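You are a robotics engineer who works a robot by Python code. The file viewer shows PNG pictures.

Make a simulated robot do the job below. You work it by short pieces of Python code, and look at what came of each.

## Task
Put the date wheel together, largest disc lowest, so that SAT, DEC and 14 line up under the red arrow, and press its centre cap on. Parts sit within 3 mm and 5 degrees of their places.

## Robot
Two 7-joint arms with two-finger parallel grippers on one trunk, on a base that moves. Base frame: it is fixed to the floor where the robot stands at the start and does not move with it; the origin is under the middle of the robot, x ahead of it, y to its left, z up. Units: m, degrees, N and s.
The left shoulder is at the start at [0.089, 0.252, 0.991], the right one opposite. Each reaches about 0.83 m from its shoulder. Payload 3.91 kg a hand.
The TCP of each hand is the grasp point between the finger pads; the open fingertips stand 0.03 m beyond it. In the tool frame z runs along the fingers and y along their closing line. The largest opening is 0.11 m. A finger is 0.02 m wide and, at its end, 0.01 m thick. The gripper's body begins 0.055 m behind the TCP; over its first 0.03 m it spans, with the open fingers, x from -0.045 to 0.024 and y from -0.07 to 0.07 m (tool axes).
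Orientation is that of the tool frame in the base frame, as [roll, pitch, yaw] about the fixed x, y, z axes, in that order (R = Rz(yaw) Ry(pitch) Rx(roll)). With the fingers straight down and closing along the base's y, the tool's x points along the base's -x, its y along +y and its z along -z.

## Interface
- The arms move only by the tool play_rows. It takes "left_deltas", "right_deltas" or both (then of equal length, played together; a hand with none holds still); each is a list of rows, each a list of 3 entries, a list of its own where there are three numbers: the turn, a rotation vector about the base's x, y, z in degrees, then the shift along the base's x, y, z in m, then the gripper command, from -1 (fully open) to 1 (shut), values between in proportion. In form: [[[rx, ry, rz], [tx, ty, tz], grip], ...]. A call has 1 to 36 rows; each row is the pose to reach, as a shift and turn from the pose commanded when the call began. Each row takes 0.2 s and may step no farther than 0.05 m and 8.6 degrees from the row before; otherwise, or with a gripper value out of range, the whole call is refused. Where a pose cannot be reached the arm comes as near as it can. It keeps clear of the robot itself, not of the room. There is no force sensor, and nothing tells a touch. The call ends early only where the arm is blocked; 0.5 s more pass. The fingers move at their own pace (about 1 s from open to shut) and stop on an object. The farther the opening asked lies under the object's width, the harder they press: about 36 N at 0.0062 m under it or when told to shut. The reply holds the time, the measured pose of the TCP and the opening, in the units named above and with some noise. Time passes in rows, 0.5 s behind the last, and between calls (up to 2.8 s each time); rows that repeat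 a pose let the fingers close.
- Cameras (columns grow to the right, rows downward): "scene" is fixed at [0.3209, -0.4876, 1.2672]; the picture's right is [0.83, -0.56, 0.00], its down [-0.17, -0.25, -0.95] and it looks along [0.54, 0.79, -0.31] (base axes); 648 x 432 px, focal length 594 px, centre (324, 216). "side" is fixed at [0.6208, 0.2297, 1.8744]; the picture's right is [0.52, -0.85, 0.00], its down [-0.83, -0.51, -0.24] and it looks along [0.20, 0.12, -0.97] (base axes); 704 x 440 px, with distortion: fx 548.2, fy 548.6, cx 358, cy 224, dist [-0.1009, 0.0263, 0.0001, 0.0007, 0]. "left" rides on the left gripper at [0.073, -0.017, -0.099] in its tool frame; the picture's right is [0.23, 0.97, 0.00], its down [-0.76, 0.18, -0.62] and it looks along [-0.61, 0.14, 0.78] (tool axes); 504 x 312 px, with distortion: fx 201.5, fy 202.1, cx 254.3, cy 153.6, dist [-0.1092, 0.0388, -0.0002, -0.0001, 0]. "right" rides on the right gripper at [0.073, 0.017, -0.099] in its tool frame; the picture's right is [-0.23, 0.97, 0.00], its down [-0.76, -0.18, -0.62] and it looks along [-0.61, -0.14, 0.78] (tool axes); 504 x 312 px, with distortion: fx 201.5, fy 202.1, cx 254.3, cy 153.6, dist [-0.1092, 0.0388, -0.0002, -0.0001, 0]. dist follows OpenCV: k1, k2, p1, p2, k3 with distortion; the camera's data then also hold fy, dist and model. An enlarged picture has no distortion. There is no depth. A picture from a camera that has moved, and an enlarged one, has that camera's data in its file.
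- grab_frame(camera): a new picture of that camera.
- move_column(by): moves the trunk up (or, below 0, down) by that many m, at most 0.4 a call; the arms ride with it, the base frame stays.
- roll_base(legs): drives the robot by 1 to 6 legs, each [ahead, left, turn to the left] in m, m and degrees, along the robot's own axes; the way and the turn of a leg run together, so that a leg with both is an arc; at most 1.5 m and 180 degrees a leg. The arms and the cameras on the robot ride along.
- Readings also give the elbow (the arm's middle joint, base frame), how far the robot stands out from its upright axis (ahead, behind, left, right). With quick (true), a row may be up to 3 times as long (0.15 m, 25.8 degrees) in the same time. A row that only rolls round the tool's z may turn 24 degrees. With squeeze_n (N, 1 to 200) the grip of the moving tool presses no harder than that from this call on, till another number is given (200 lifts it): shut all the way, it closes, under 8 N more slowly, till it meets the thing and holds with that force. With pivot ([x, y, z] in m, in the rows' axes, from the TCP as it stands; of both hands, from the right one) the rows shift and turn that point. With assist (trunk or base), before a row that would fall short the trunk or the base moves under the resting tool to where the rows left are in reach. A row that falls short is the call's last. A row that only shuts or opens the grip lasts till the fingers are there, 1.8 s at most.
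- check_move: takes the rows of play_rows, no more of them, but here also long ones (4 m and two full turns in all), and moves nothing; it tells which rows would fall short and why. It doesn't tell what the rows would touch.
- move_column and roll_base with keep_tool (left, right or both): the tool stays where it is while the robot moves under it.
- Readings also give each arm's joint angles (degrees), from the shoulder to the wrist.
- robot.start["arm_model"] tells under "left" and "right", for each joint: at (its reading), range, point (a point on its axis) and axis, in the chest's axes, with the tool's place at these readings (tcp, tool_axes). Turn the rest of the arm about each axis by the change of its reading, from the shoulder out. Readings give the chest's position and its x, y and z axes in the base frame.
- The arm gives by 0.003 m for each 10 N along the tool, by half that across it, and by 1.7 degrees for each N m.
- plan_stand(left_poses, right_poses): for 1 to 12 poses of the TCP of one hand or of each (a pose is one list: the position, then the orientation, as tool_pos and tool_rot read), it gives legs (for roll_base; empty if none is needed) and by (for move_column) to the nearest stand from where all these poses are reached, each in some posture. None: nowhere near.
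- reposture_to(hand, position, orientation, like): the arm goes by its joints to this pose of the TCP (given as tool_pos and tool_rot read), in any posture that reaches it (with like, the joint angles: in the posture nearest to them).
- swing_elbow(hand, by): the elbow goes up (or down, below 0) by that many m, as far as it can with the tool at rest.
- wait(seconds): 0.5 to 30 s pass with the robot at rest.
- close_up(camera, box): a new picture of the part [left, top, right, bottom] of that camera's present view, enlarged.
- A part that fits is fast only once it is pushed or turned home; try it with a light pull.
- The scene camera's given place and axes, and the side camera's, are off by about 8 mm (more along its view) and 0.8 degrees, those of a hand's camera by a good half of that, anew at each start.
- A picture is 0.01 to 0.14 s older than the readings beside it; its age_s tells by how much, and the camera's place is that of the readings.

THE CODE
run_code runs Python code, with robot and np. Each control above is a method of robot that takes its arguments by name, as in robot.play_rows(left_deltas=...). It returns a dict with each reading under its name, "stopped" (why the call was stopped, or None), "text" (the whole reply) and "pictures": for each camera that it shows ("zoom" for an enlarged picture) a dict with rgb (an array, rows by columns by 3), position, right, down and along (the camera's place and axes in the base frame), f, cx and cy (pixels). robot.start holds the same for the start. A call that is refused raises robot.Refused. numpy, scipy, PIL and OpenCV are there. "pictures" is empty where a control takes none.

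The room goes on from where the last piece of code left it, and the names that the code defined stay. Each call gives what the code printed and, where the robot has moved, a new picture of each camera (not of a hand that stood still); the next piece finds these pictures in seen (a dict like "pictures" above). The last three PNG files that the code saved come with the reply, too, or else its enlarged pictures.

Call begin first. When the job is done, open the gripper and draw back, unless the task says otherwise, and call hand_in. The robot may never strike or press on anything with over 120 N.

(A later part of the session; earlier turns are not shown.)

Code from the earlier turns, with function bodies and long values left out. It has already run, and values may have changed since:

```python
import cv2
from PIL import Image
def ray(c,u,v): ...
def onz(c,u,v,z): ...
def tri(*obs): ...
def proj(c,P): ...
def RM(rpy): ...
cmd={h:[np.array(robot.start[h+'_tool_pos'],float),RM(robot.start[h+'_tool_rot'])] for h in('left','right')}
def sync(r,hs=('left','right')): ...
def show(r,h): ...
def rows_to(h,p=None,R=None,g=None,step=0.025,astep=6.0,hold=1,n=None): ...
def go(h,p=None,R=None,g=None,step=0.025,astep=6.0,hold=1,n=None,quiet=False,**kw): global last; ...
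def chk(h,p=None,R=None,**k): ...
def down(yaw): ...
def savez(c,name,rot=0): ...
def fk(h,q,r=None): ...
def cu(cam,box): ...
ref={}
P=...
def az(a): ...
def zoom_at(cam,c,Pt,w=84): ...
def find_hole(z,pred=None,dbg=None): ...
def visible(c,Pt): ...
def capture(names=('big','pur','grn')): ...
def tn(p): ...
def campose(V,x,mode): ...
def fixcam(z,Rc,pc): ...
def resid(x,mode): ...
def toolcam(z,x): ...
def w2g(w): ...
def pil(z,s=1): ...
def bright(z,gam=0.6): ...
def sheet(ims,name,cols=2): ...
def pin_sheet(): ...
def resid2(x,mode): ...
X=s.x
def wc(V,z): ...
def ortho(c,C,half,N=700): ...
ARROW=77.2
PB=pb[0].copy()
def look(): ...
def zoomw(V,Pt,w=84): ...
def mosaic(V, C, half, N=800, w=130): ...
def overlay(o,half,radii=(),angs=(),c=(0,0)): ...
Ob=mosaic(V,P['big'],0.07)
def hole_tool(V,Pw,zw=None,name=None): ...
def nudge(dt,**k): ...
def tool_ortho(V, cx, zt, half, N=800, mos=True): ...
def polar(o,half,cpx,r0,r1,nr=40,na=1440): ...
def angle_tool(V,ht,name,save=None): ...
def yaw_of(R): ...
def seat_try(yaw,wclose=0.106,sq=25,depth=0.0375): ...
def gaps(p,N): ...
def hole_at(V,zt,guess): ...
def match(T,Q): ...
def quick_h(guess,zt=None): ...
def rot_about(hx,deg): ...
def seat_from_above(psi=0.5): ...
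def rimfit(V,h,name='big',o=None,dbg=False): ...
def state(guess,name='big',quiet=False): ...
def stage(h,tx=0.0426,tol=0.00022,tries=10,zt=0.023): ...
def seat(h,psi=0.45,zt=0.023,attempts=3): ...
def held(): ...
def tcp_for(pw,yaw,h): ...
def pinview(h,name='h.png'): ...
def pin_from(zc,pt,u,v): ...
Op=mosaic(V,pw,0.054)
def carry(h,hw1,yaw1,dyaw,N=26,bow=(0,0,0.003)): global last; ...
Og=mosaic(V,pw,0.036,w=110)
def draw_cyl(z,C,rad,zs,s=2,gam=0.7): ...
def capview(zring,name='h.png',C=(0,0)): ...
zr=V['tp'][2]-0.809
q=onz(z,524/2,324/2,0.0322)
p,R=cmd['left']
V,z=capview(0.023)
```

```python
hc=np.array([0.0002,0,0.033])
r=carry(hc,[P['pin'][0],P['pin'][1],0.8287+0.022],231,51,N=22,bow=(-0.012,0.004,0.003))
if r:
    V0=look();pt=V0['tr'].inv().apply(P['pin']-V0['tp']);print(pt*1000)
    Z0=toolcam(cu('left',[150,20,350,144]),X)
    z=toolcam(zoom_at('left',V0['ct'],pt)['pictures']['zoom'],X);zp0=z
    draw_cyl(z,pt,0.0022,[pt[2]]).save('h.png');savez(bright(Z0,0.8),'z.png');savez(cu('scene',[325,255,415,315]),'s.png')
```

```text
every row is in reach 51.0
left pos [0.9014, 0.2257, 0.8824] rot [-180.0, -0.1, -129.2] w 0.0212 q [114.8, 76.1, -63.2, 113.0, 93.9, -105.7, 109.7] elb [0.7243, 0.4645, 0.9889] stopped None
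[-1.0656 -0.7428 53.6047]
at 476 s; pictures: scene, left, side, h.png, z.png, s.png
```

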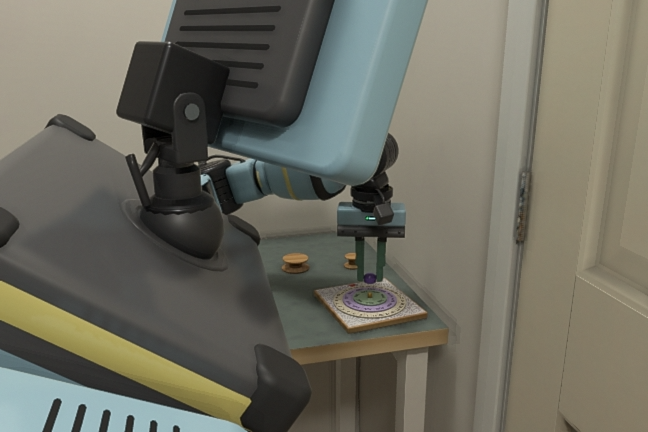

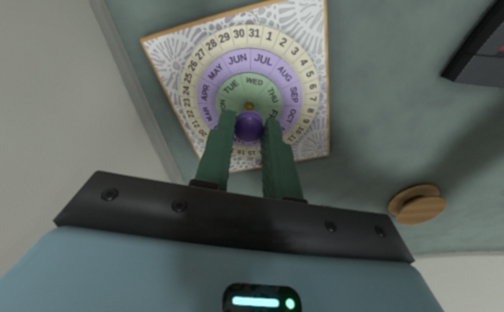

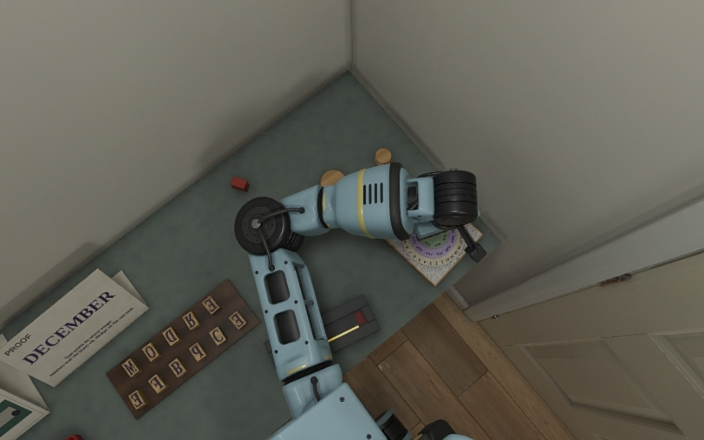

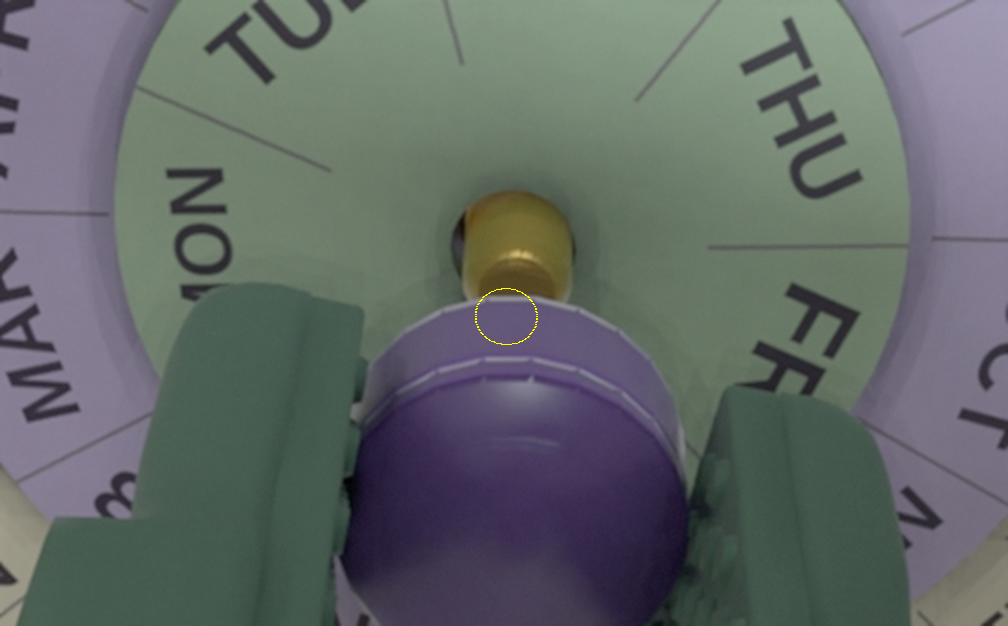

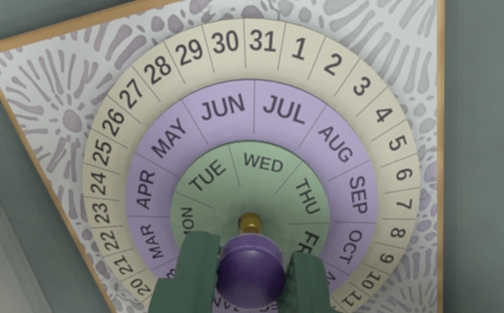

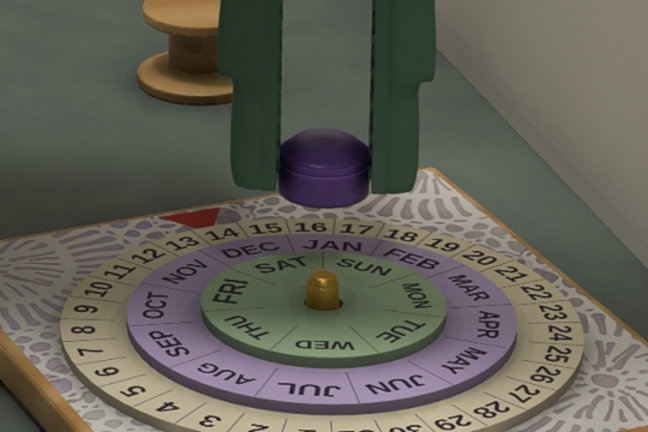

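```python
from scipy.optimize import minimize
def hp(g,s): 
    L=np.log(g.astype(np.float32)+5);return cv2.GaussianBlur(L,(0,0),s/6)-cv2.GaussianBlur(L,(0,0),s)
TP={'big':(Ob,0.07,(396.5,409),140.1,0.051,0.0615,0.063/0.0631),'pur':(Op,0.054,(400.5,400),-49.8,0.034,0.045,1.0),'grn':(Og,0.036,(401.5,399.5),229.9,0.016,0.0275,1.0)}
def track(z,name,guess,ang,amax=80):
    O,half,c,a0,r0,r1,k=TP[name];s=400/half
    T=hp(O[...,1],0.002*s);pxmm=z['f']/0.16;I=hp(np.asarray(z['rgb'])[...,1],0.002*pxmm)
    rr,aa=np.meshgrid(np.linspace(r0,r1,40),np.radians(np.linspace(-amax,amax,700)))  # ccw from tool x
    at=aa-np.radians(ang)+np.radians(a0)
    t=cv2.remap(T,(c[0]+rr*s*np.cos(at)).astype(np.float32),(c[1]-rr*s*np.sin(at)).astype(np.float32),cv2.INTER_LINEAR);t=t-t.mean()
    def f(x):
        A=aa+np.radians(x[3]);dx=rr*k*np.cos(A);dy=-rr*k*np.sin(A)
        Pt=np.stack([x[0]*1e-3+dx,x[1]*1e-3+dy,x[2]*1e-3+dx*np.radians(0.7)],-1).reshape(-1,3)
        uv=(proj(z,Pt)-0.5).reshape(rr.shape+(2,)).astype(np.float32)
        q=cv2.remap(I,uv[...,0],uv[...,1],cv2.INTER_LINEAR);q=q-q.mean()
        return -(q*t).sum()/np.sqrt((q*q).sum()*(t*t).sum())
    g=np.r_[np.array(guess)*1000,0];best=None
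    c_=[(f(g+[a,b,d,0]),g+[a,b,d,0]) for a in(-2,-1,0,1,2) for b in(-1,0,1) for d in(-1.5,0,1.5)]
    for _,x0 in sorted(c_,key=lambda e:e[0])[:3]:
        r=minimize(f,x0,method='Nelder-Mead',options=dict(initial_simplex=np.vstack([x0,x0+0.4*np.eye(4)]),xatol=0.01,fatol=1e-5))
        if best is None or r.fun<best.fun: best=r
    return best.x[:3]/1000,ang+best.x[3],-best.fun
def track_all(z,V):
    out={};ang=77.3-yaw_of(V['tr'])
    for n,zz in(('big',0.816),('pur',0.819),('grn',0.822)):
        g=V['tr'].inv().apply(np.r_[P['pin'][:2],zz]-V['tp'])
        C,a,sc=track(z,n,g,ang,75);out[n]=C;print(n,np.round(C*1000,2),'az %.1f sc %.2f'%((a+yaw_of(V['tr']))%360,sc))
    return out
T0=track_all(Z0,V0)
draw_cyl(zp0,T0['grn'],0.0046,[T0['grn'][2]]).crop((400,150,640,350)).resize((960,800),Image.LANCZOS).save('h.png')
```

```text
big [-0.35  0.18 69.51] az 77.2 sc 0.97
pur [-0.16  0.1  66.46] az 77.3 sc 0.98
grn [-0.82 -0.47 63.68] az 77.3 sc 0.99
at 476 s; pictures: h.png
```

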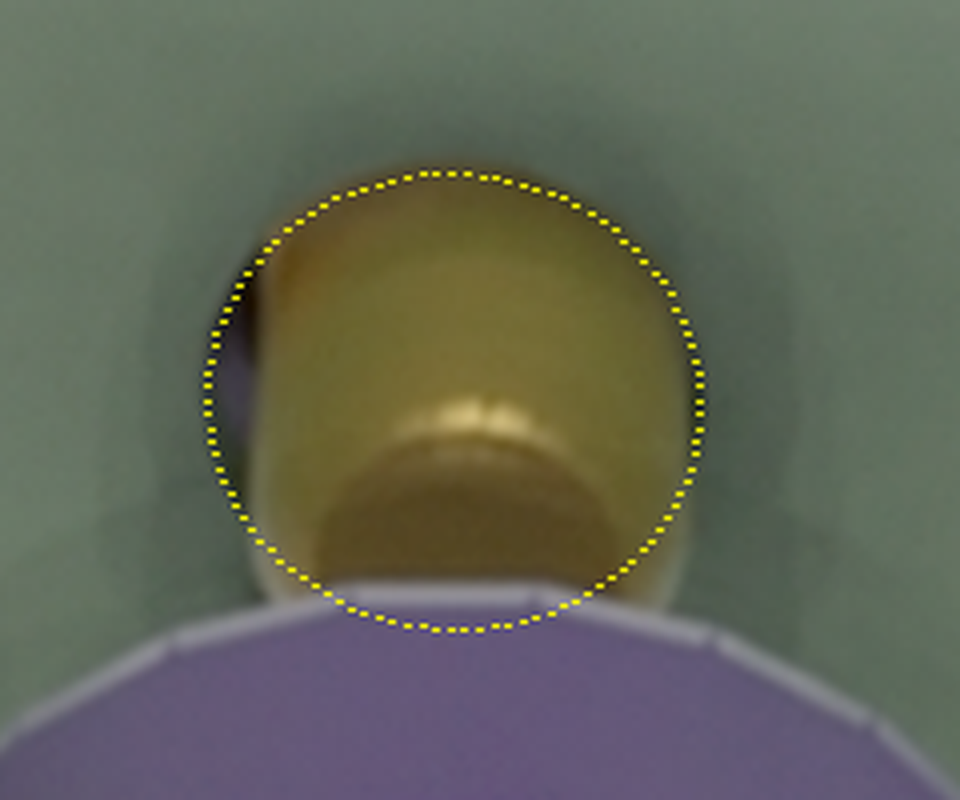

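```python
def capstate(gz,names=('pur','grn')):
    V=look();Z=toolcam(cu('left',[140,20,360,156]),X);ang=77.3-yaw_of(V['tr']);o={}
    for n,dz in(('big',0.0058),('pur',0.0028),('grn',0.0)):
        C,a,sc=track(Z,n,[0,0,gz+dz],ang,70);o[n]=(C,a,sc)
    pins=[o[n][0]-T0[n]+T0['grn']+[0.0006,0.0003,0] for n in o if o[n][2]>0.8]
    pin=np.mean(pins,0)
    print('w',V['w'],'tcp',V['tp'],'pin foot in tool',np.round(pin*1000,2),'spread',np.round(np.std(pins,0)*1000,2),{n:('%.1f'%((o[n][1]+yaw_of(V['tr']))%360),round(float(o[n][2]),2)) for n in o})
    return V,pin
nudge([-0.0003,-0.0002,0.0215],step=0.005,quiet=True)
V,pin=capstate(0.0422)
for k in range(4):
    e=pin[:2]-hc[:2]
    if np.linalg.norm(e)<0.0004: break
    nudge([e[0]*0.7,e[1]*0.7,0],n=2,quiet=True);V,pin=capstate(pin[2])
savez(cu('scene',[340,272,400,312]),'s.png')
```

```text
w 0.0212 tcp [0.9031 0.2255 0.8616] pin foot in tool [ 0.39 -0.11 41.66] spread [0.   0.01 0.01] {'big': ('77.2', 0.96), 'pur': ('77.3', 0.98), 'grn': ('77.3', 0.99)}
at 478 s; pictures: scene, left, side, s.png
```

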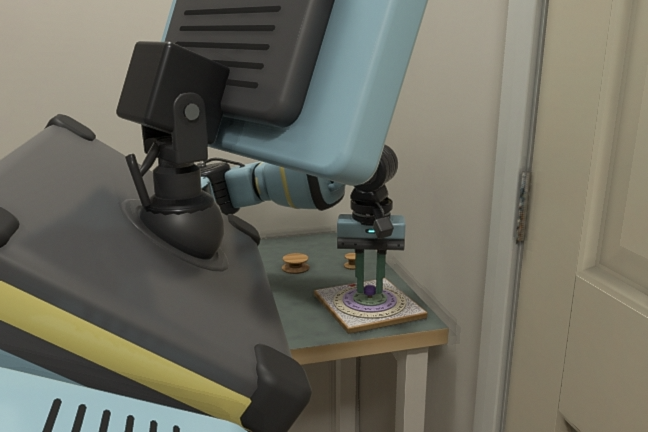

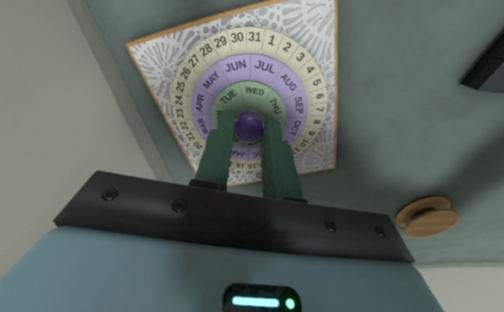

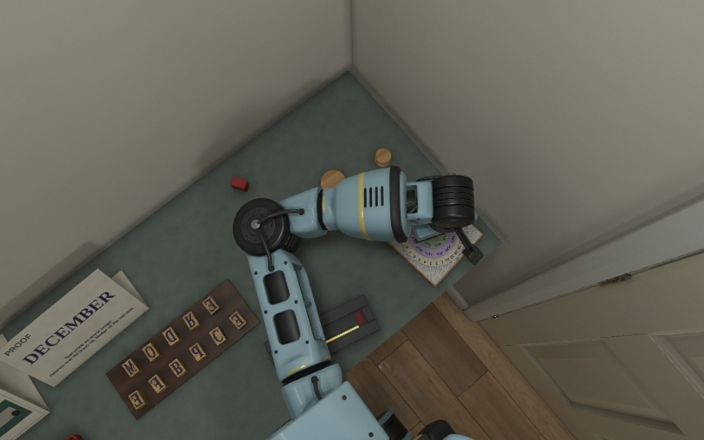

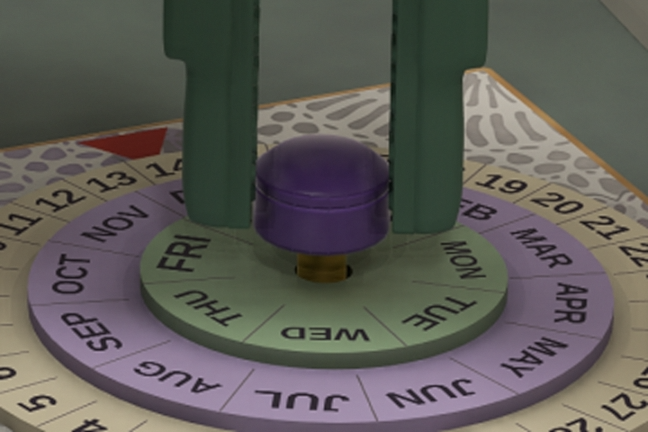

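```python
z_c0=cmd['left'][0][2];z_p0=pin[2]
def rep(pin): print('   commanded down %.1f  real %.1f  gap to disc %.1f'%((z_c0-cmd['left'][0][2])*1000,(z_p0-pin[2])*1000,(pin[2]-0.033)*1000))
for k in range(4):
    e=pin[:2]-hc[:2]
    nudge([e[0]*0.5,e[1]*0.5,0.002],n=3,quiet=True);V,pin=capstate(pin[2]-0.0015);rep(pin)
    if (z_c0-cmd['left'][0][2])-(z_p0-pin[2])>0.0025: break
V,z=capview(0.023);savez(cu('scene',[340,272,400,312]),'s.png')
```

```text
w 0.0212 tcp [0.9024 0.226  0.8601] pin foot in tool [ 0.15  0.7  39.99] spread [0.01 0.   0.02] {'big': ('77.2', 0.96), 'pur': ('77.3', 0.98), 'grn': ('77.3', 0.98)}
   commanded down 2.0  real 1.7  gap to disc 7.0
w 0.0212 tcp [0.9038 0.2266 0.8585] pin foot in tool [ 0.19  0.27 37.82] spread [0.02 0.05 0.04] {'big': ('77.2', 0.96), 'pur': ('77.3', 0.98), 'grn': ('77.2', 0.98)}
   commanded down 4.0  real 3.8  gap to disc 4.8
w 0.0212 tcp [0.9029 0.2267 0.8575] pin foot in tool [ 0.11  0.21 36.02] spread [0.03 0.05 0.02] {'big': ('77.2', 0.96), 'pur': ('77.3', 0.98), 'grn': ('77.1', 0.98)}
   commanded down 6.0  real 5.6  gap to disc 3.0
w 0.0212 tcp [0.9015 0.2262 0.8544] pin foot in tool [-0.12 -0.42 34.1 ] spread [0.04 0.03 0.01] {'big': ('77.2', 0.96), 'pur': ('77.3', 0.98), 'grn': ('77.1', 0.97)}
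   commanded down 8.0  real 7.6  gap to disc 1.1
w 0.0212 tcp [0.9015 0.2262 0.8544] elbow [0.7192, 0.4664, 0.9831]
at 484 s; pictures: scene, left, side, h.png, s.png
```

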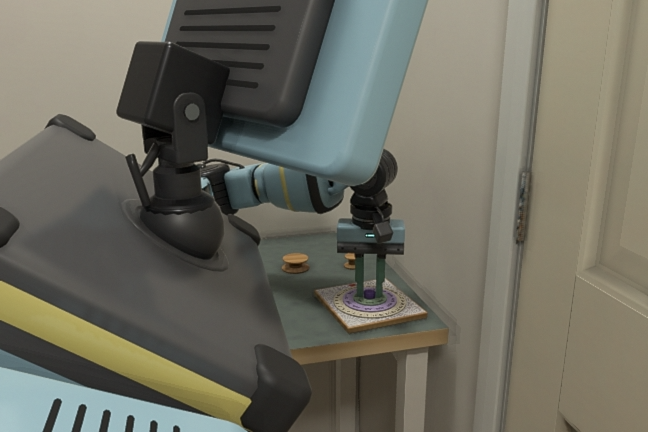

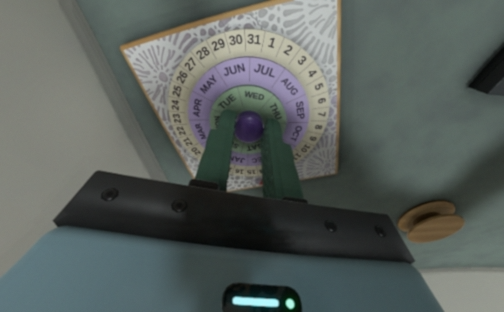

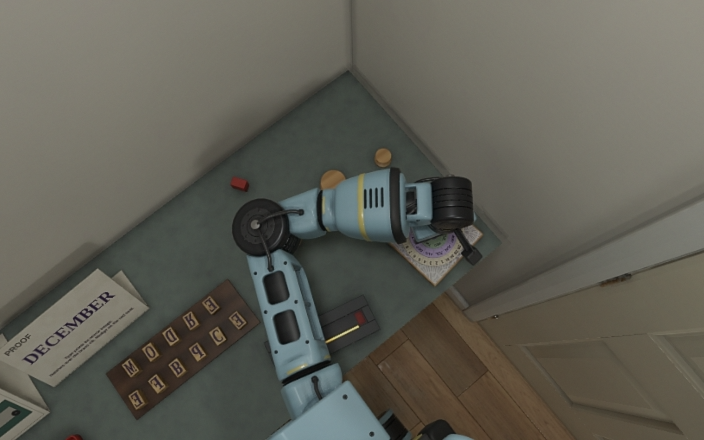

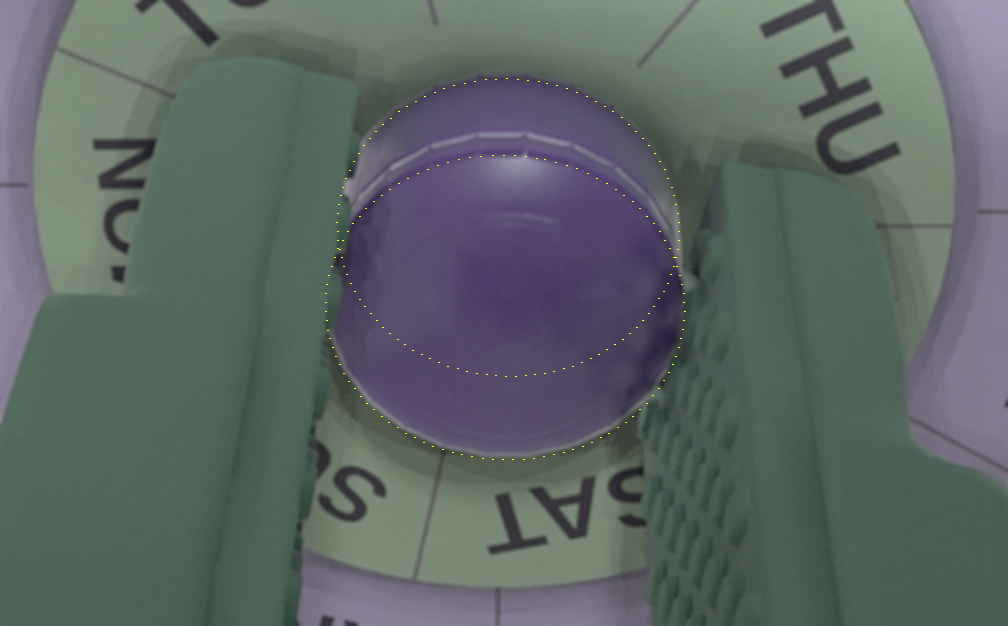

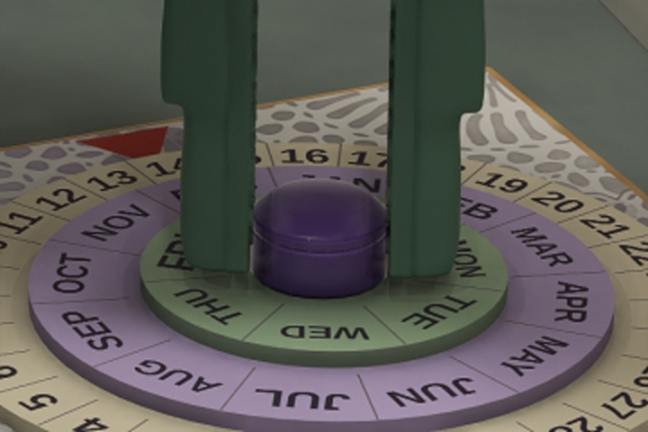

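```python
for k in range(4):
    nudge([0,0,0.002],n=3,quiet=True);V,pin=capstate(pin[2]-0.0005);rep(pin)
    if (z_c0-cmd['left'][0][2])-(z_p0-pin[2])>0.0055: break
V,z=capview(0.023);savez(cu('scene',[340,272,400,312]),'s.png')
```

```text
w 0.0212 tcp [0.9024 0.2259 0.8547] pin foot in tool [-0.17 -0.33 33.73] spread [0.04 0.04 0.08] {'big': ('77.2', 0.96), 'pur': ('77.3', 0.98), 'grn': ('77.1', 0.97)}
   commanded down 10.0  real 7.9  gap to disc 0.7
w 0.0212 tcp [0.9024 0.226  0.8547] pin foot in tool [-0.14 -0.3  33.77] spread [0.04 0.04 0.05] {'big': ('77.2', 0.96), 'pur': ('77.3', 0.98), 'grn': ('77.1', 0.97)}
   commanded down 12.0  real 7.9  gap to disc 0.8
w 0.0212 tcp [0.9024 0.2259 0.8547] pin foot in tool [-0.13 -0.3  33.69] spread [0.04 0.03 0.08] {'big': ('77.2', 0.96), 'pur': ('77.2', 0.98), 'grn': ('77.0', 0.97)}
   commanded down 14.0  real 8.0  gap to disc 0.7
w 0.0212 tcp [0.9024 0.2259 0.8547] elbow [0.7208, 0.466, 0.9836]
at 488 s; pictures: scene, side, h.png, s.png
```

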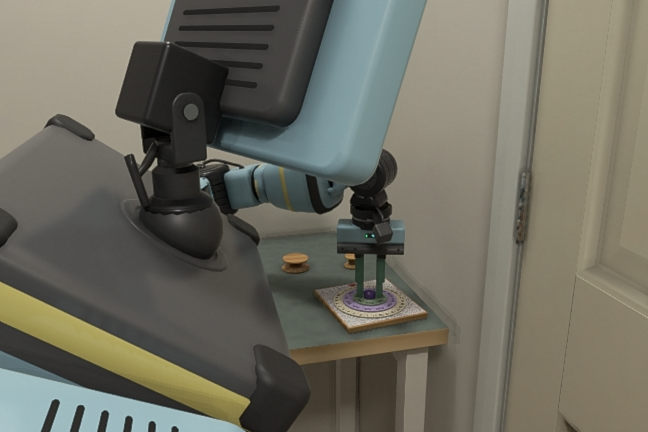

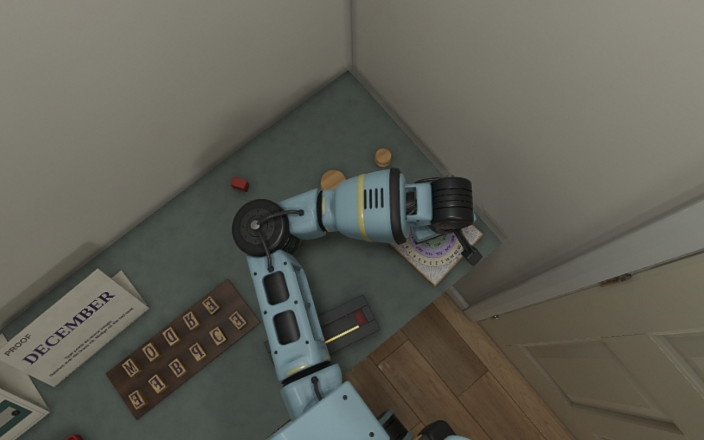

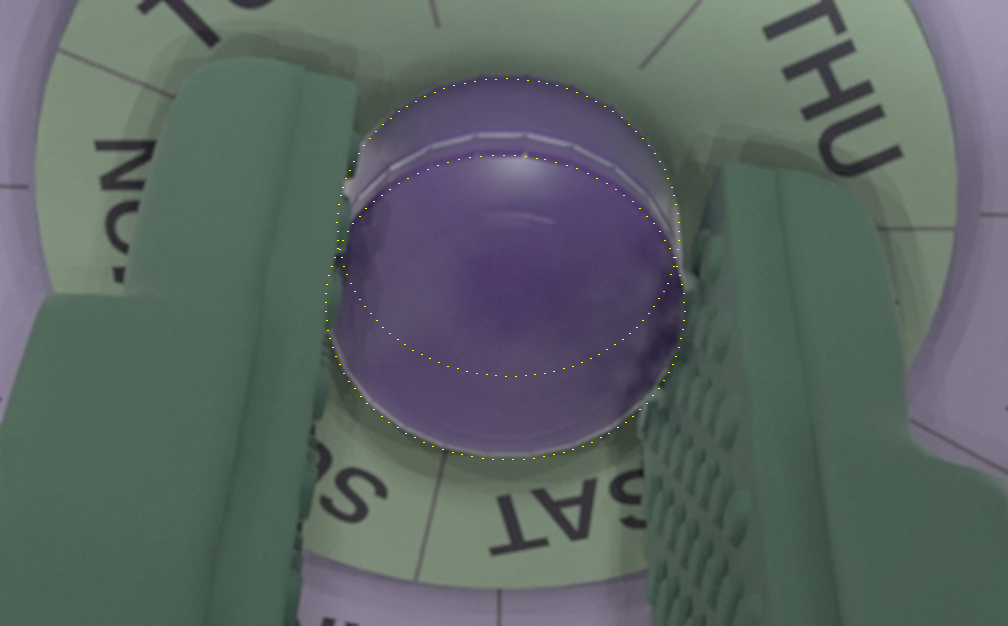

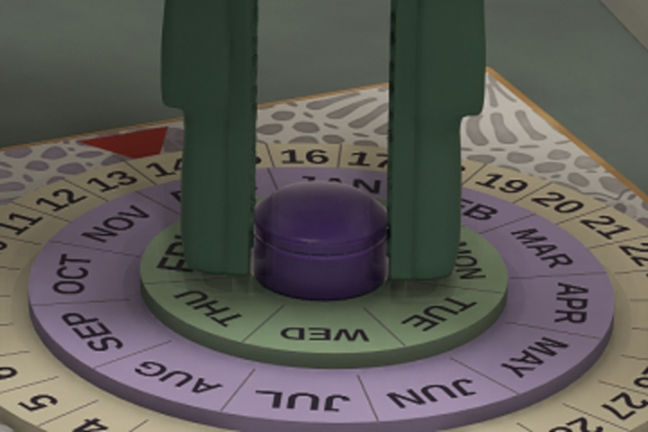

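```python
s_a=cu('scene',[340,272,400,312])
nudge([0,0,-0.0055],n=4,quiet=True);V,pin=capstate(pin[2]);rep(pin)
r=go('left',hold=5,squeeze_n=1)
nudge([0,0,-0.0035],n=5,quiet=True);V,pin=capstate(pin[2]+0.002);rep(pin)
s_b=cu('scene',[340,272,400,312])
V,z=capview(0.023);sheet([pil(s_a),pil(s_b)],'s.png')
```

```text
w 0.0212 tcp [0.9037 0.2265 0.8554] pin foot in tool [-0.32  0.11 34.79] spread [0.04 0.04 0.02] {'big': ('77.2', 0.96), 'pur': ('77.3', 0.98), 'grn': ('77.1', 0.98)}
   commanded down 8.5  real 6.9  gap to disc 1.8
left pos [0.9037, 0.2264, 0.8554] rot [-179.9, 0.0, -128.8] w 0.0221 q [111.0, 77.1, -64.2, 114.0, 91.5, -101.5, 109.7] elb [0.7196, 0.466, 0.9833] stopped None
w 0.0221 tcp [0.9022 0.2266 0.856 ] pin foot in tool [-0.33  0.14 34.79] spread [0.05 0.04 0.03] {'big': ('77.3', 0.96), 'pur': ('77.3', 0.98), 'grn': ('77.1', 0.98)}
   commanded down 5.0  real 6.9  gap to disc 1.8
w 0.0221 tcp [0.9022 0.2265 0.856 ] elbow [0.7196, 0.466, 0.9833]
at 494 s; pictures: scene, side, h.png, s.png
```

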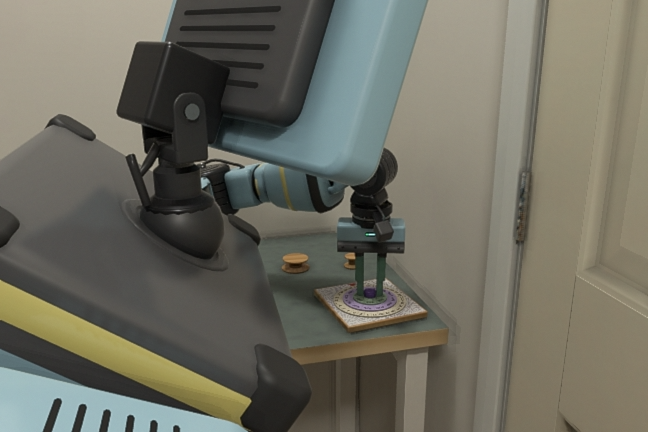

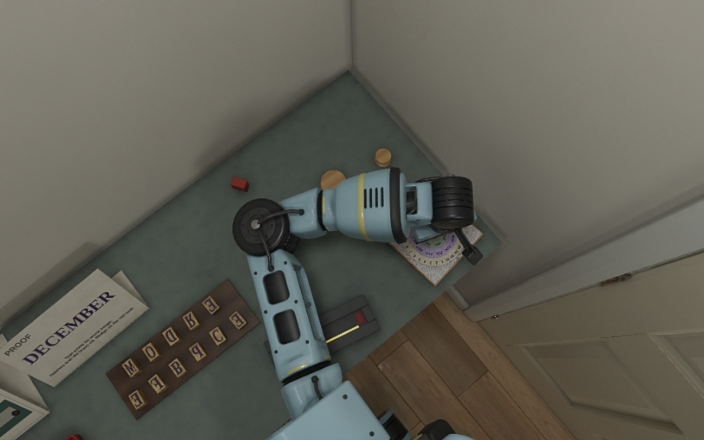

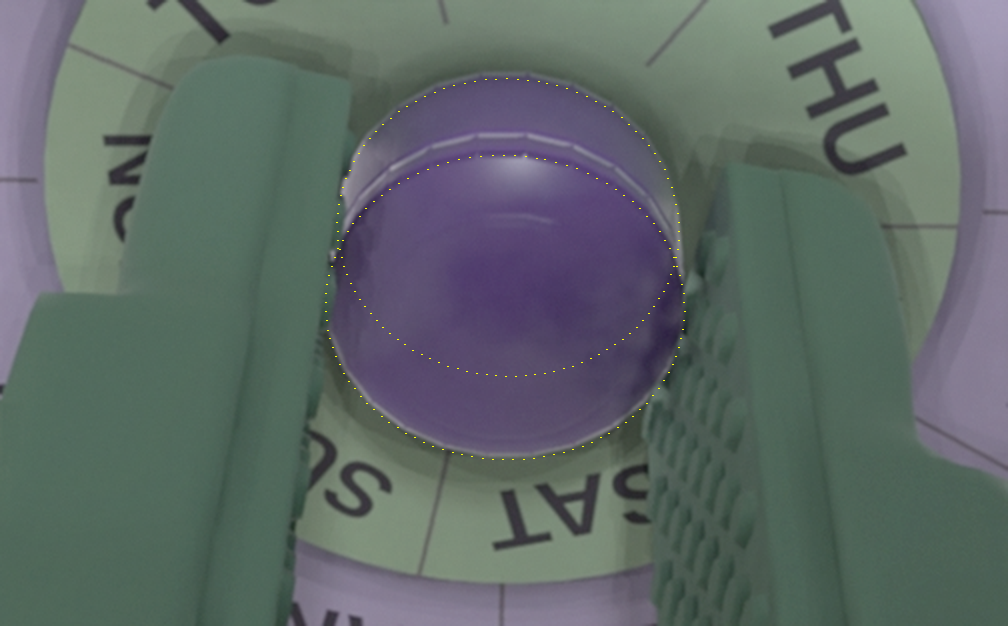

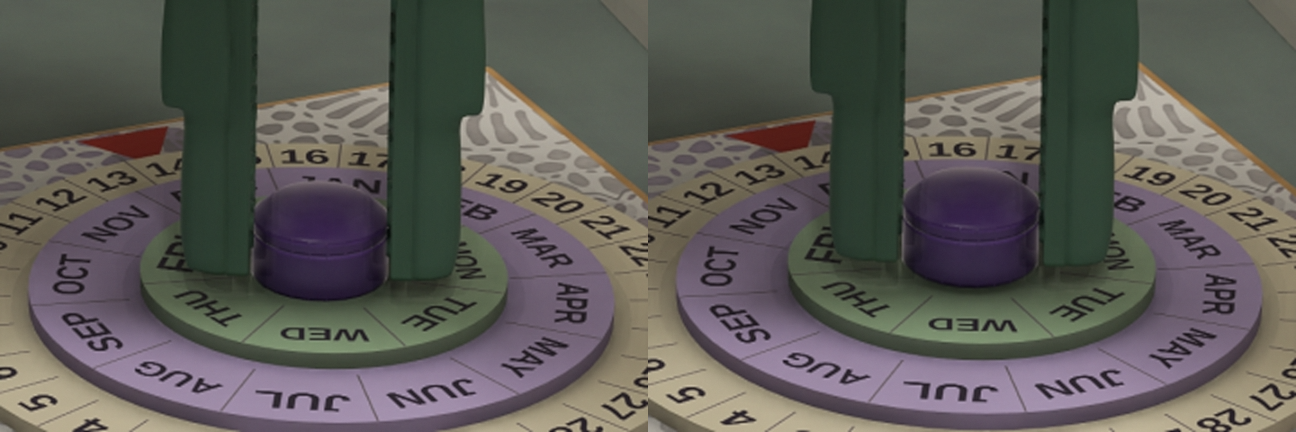

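```python
nudge([0,0,0.0035],n=6,quiet=True);V,pin=capstate(pin[2]);rep(pin)
s_a=cu('scene',[340,272,400,312])
r=go('left',g=w2g(0.05),hold=4,squeeze_n=20)
s_b=cu('scene',[340,272,400,312])
nudge([0,0,-0.03],n=5,quiet=True)
r=go('left',[0.895,0.215,0.92],down(150),g=-1,astep=8)
s_c=cu('scene',[340,272,400,312]);s_d=cu('scene',[310,265,430,345])
sheet([pil(s_a),pil(s_b),pil(s_c),pil(s_d)],'s.png')
V=look();C=np.array([PB[0],PB[1],0.819]);O4=mosaic(V,C,0.085)
overlay(O4,0.085,[],[ARROW]).save('o.png')
```

```text
w 0.0221 tcp [0.9015 0.2264 0.8545] pin foot in tool [-0.32  0.13 34.76] spread [0.04 0.04 0.01] {'big': ('77.2', 0.96), 'pur': ('77.3', 0.98), 'grn': ('77.1', 0.97)}
   commanded down 8.5  real 6.9  gap to disc 1.8
left pos [0.9022, 0.2269, 0.8532] rot [-179.9, 0.0, -128.8] w 0.0495 q [110.6, 77.3, -64.2, 114.2, 91.4, -101.2, 109.6] elb [0.7189, 0.4657, 0.9826] stopped None
left pos [0.8942, 0.2152, 0.9186] rot [-179.8, 0.0, 149.7] w 0.1102 q [118.7, 73.5, -60.7, 112.7, 97.0, -111.2, 31.9] elb [0.7339, 0.4531, 0.9937] stopped None
at 502 s; pictures: scene, left, side, s.png, o.png
```

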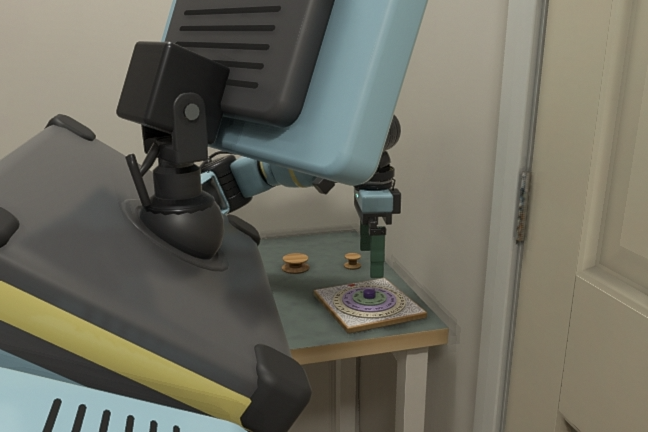

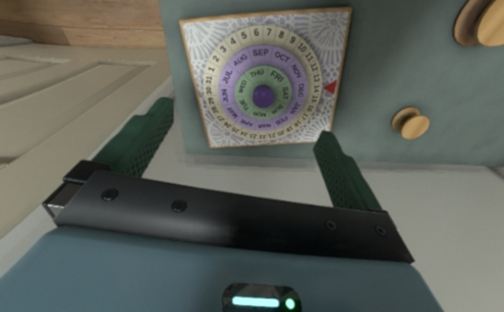

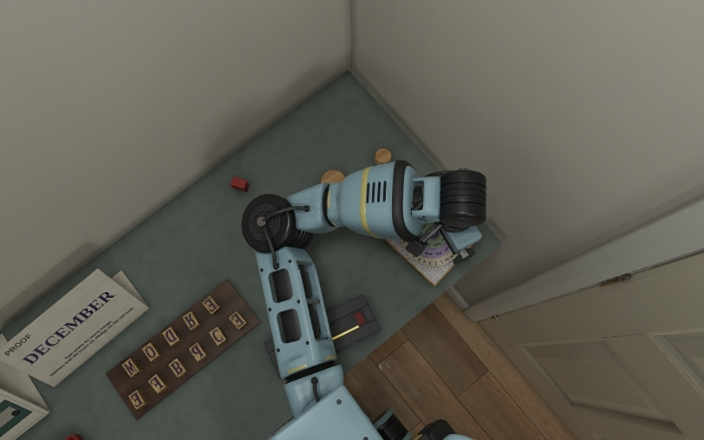

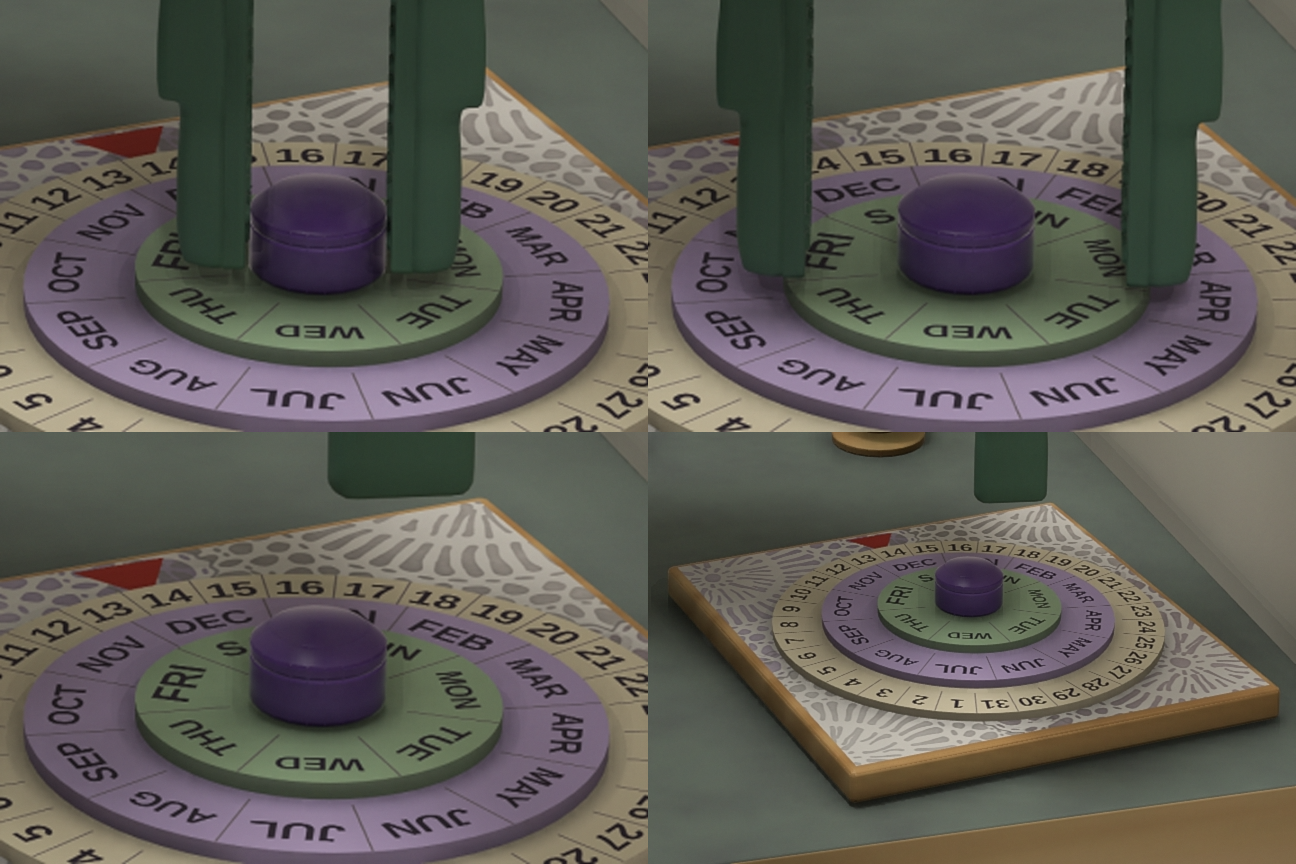

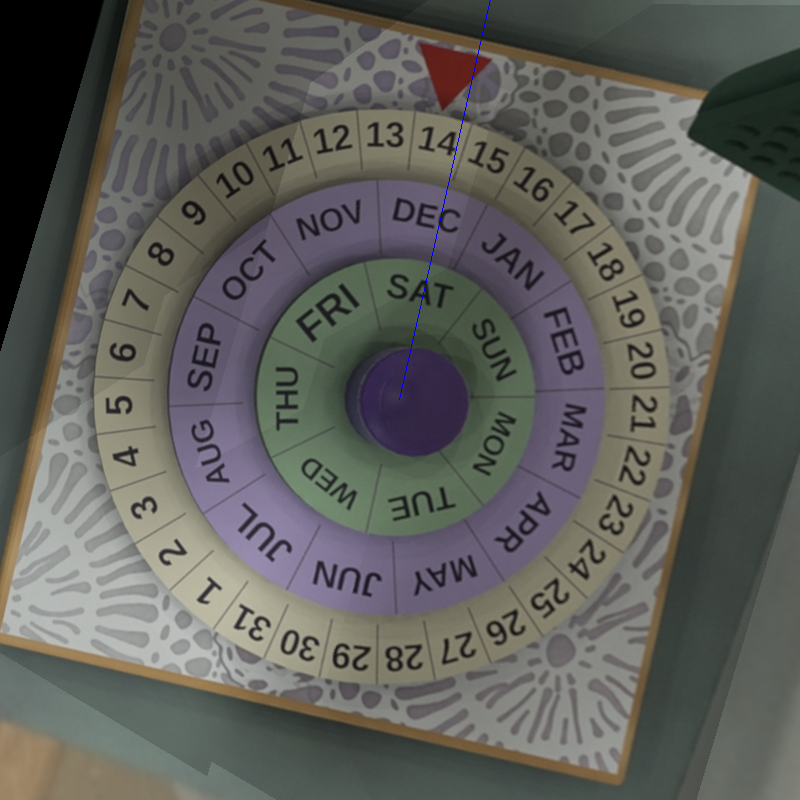

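```python
r=go('left',[0.86,0.21,1.0],down(155),step=0.02,quiet=True)
r=go('left',[0.72,0.12,1.05],down(158),step=0.02)
robot.wait(seconds=3)
sd=robot.grab_frame(camera='side')['pictures']['side']
sheet([pil(ref['side_full']),pil(sd)],'a.png')
savez(cu('side',[365,175,505,295]),'b.png');savez(cu('scene',[310,265,430,345]),'c.png')
```

```text
left pos [0.7188, 0.1185, 1.0477] rot [179.9, 0.0, 158.0] w 0.1102 q [159.5, 58.4, -75.2, 128.2, 133.0, -110.3, 80.4] elb [0.7564, 0.3969, 1.1141] stopped None
at 509 s; pictures: scene, left, side, a.png, b.png, c.png
```

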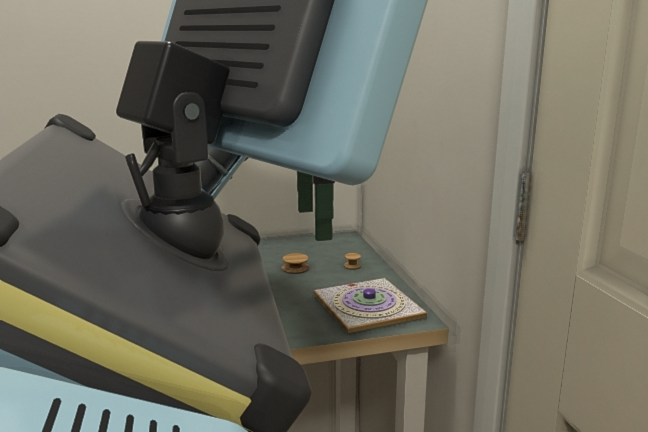

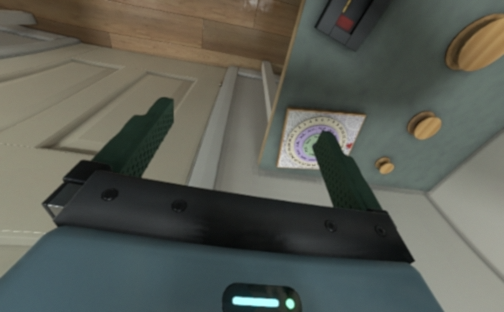

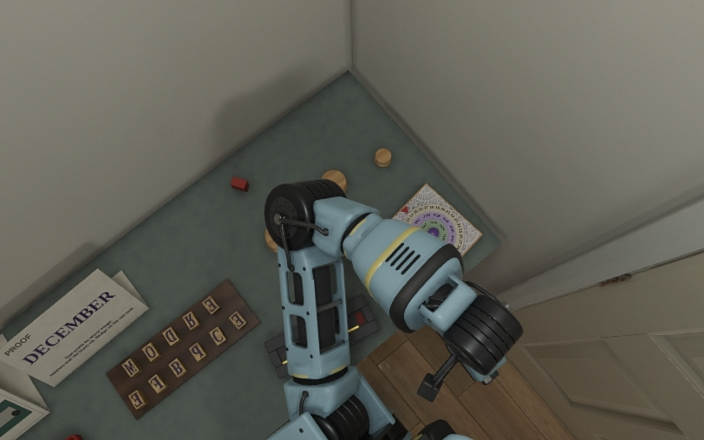

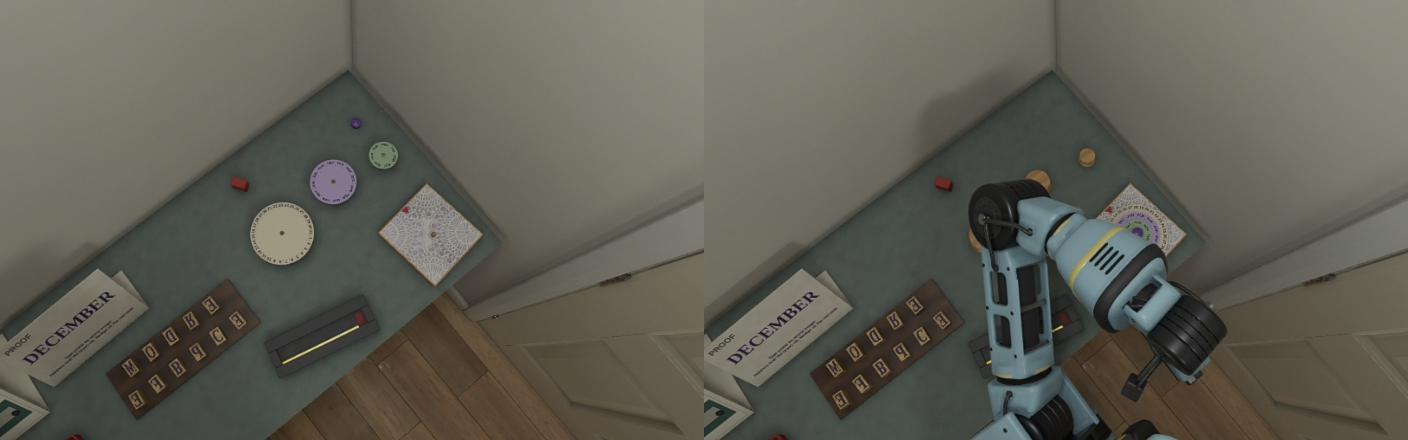

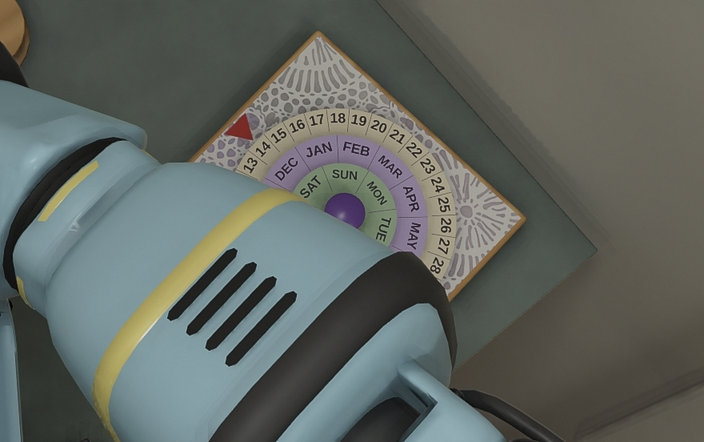

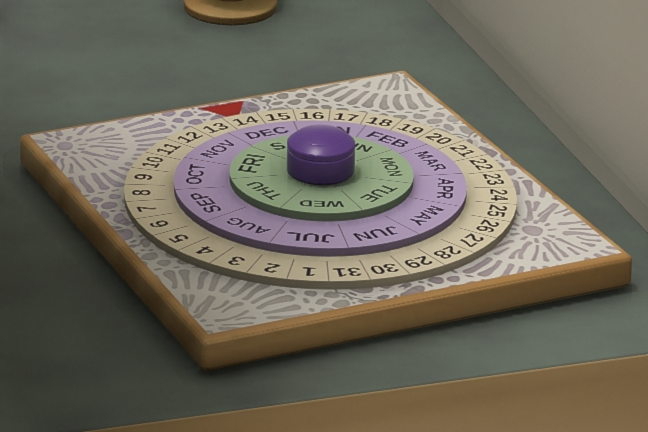

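Request:
hand_in()

```text
Handed in.
```

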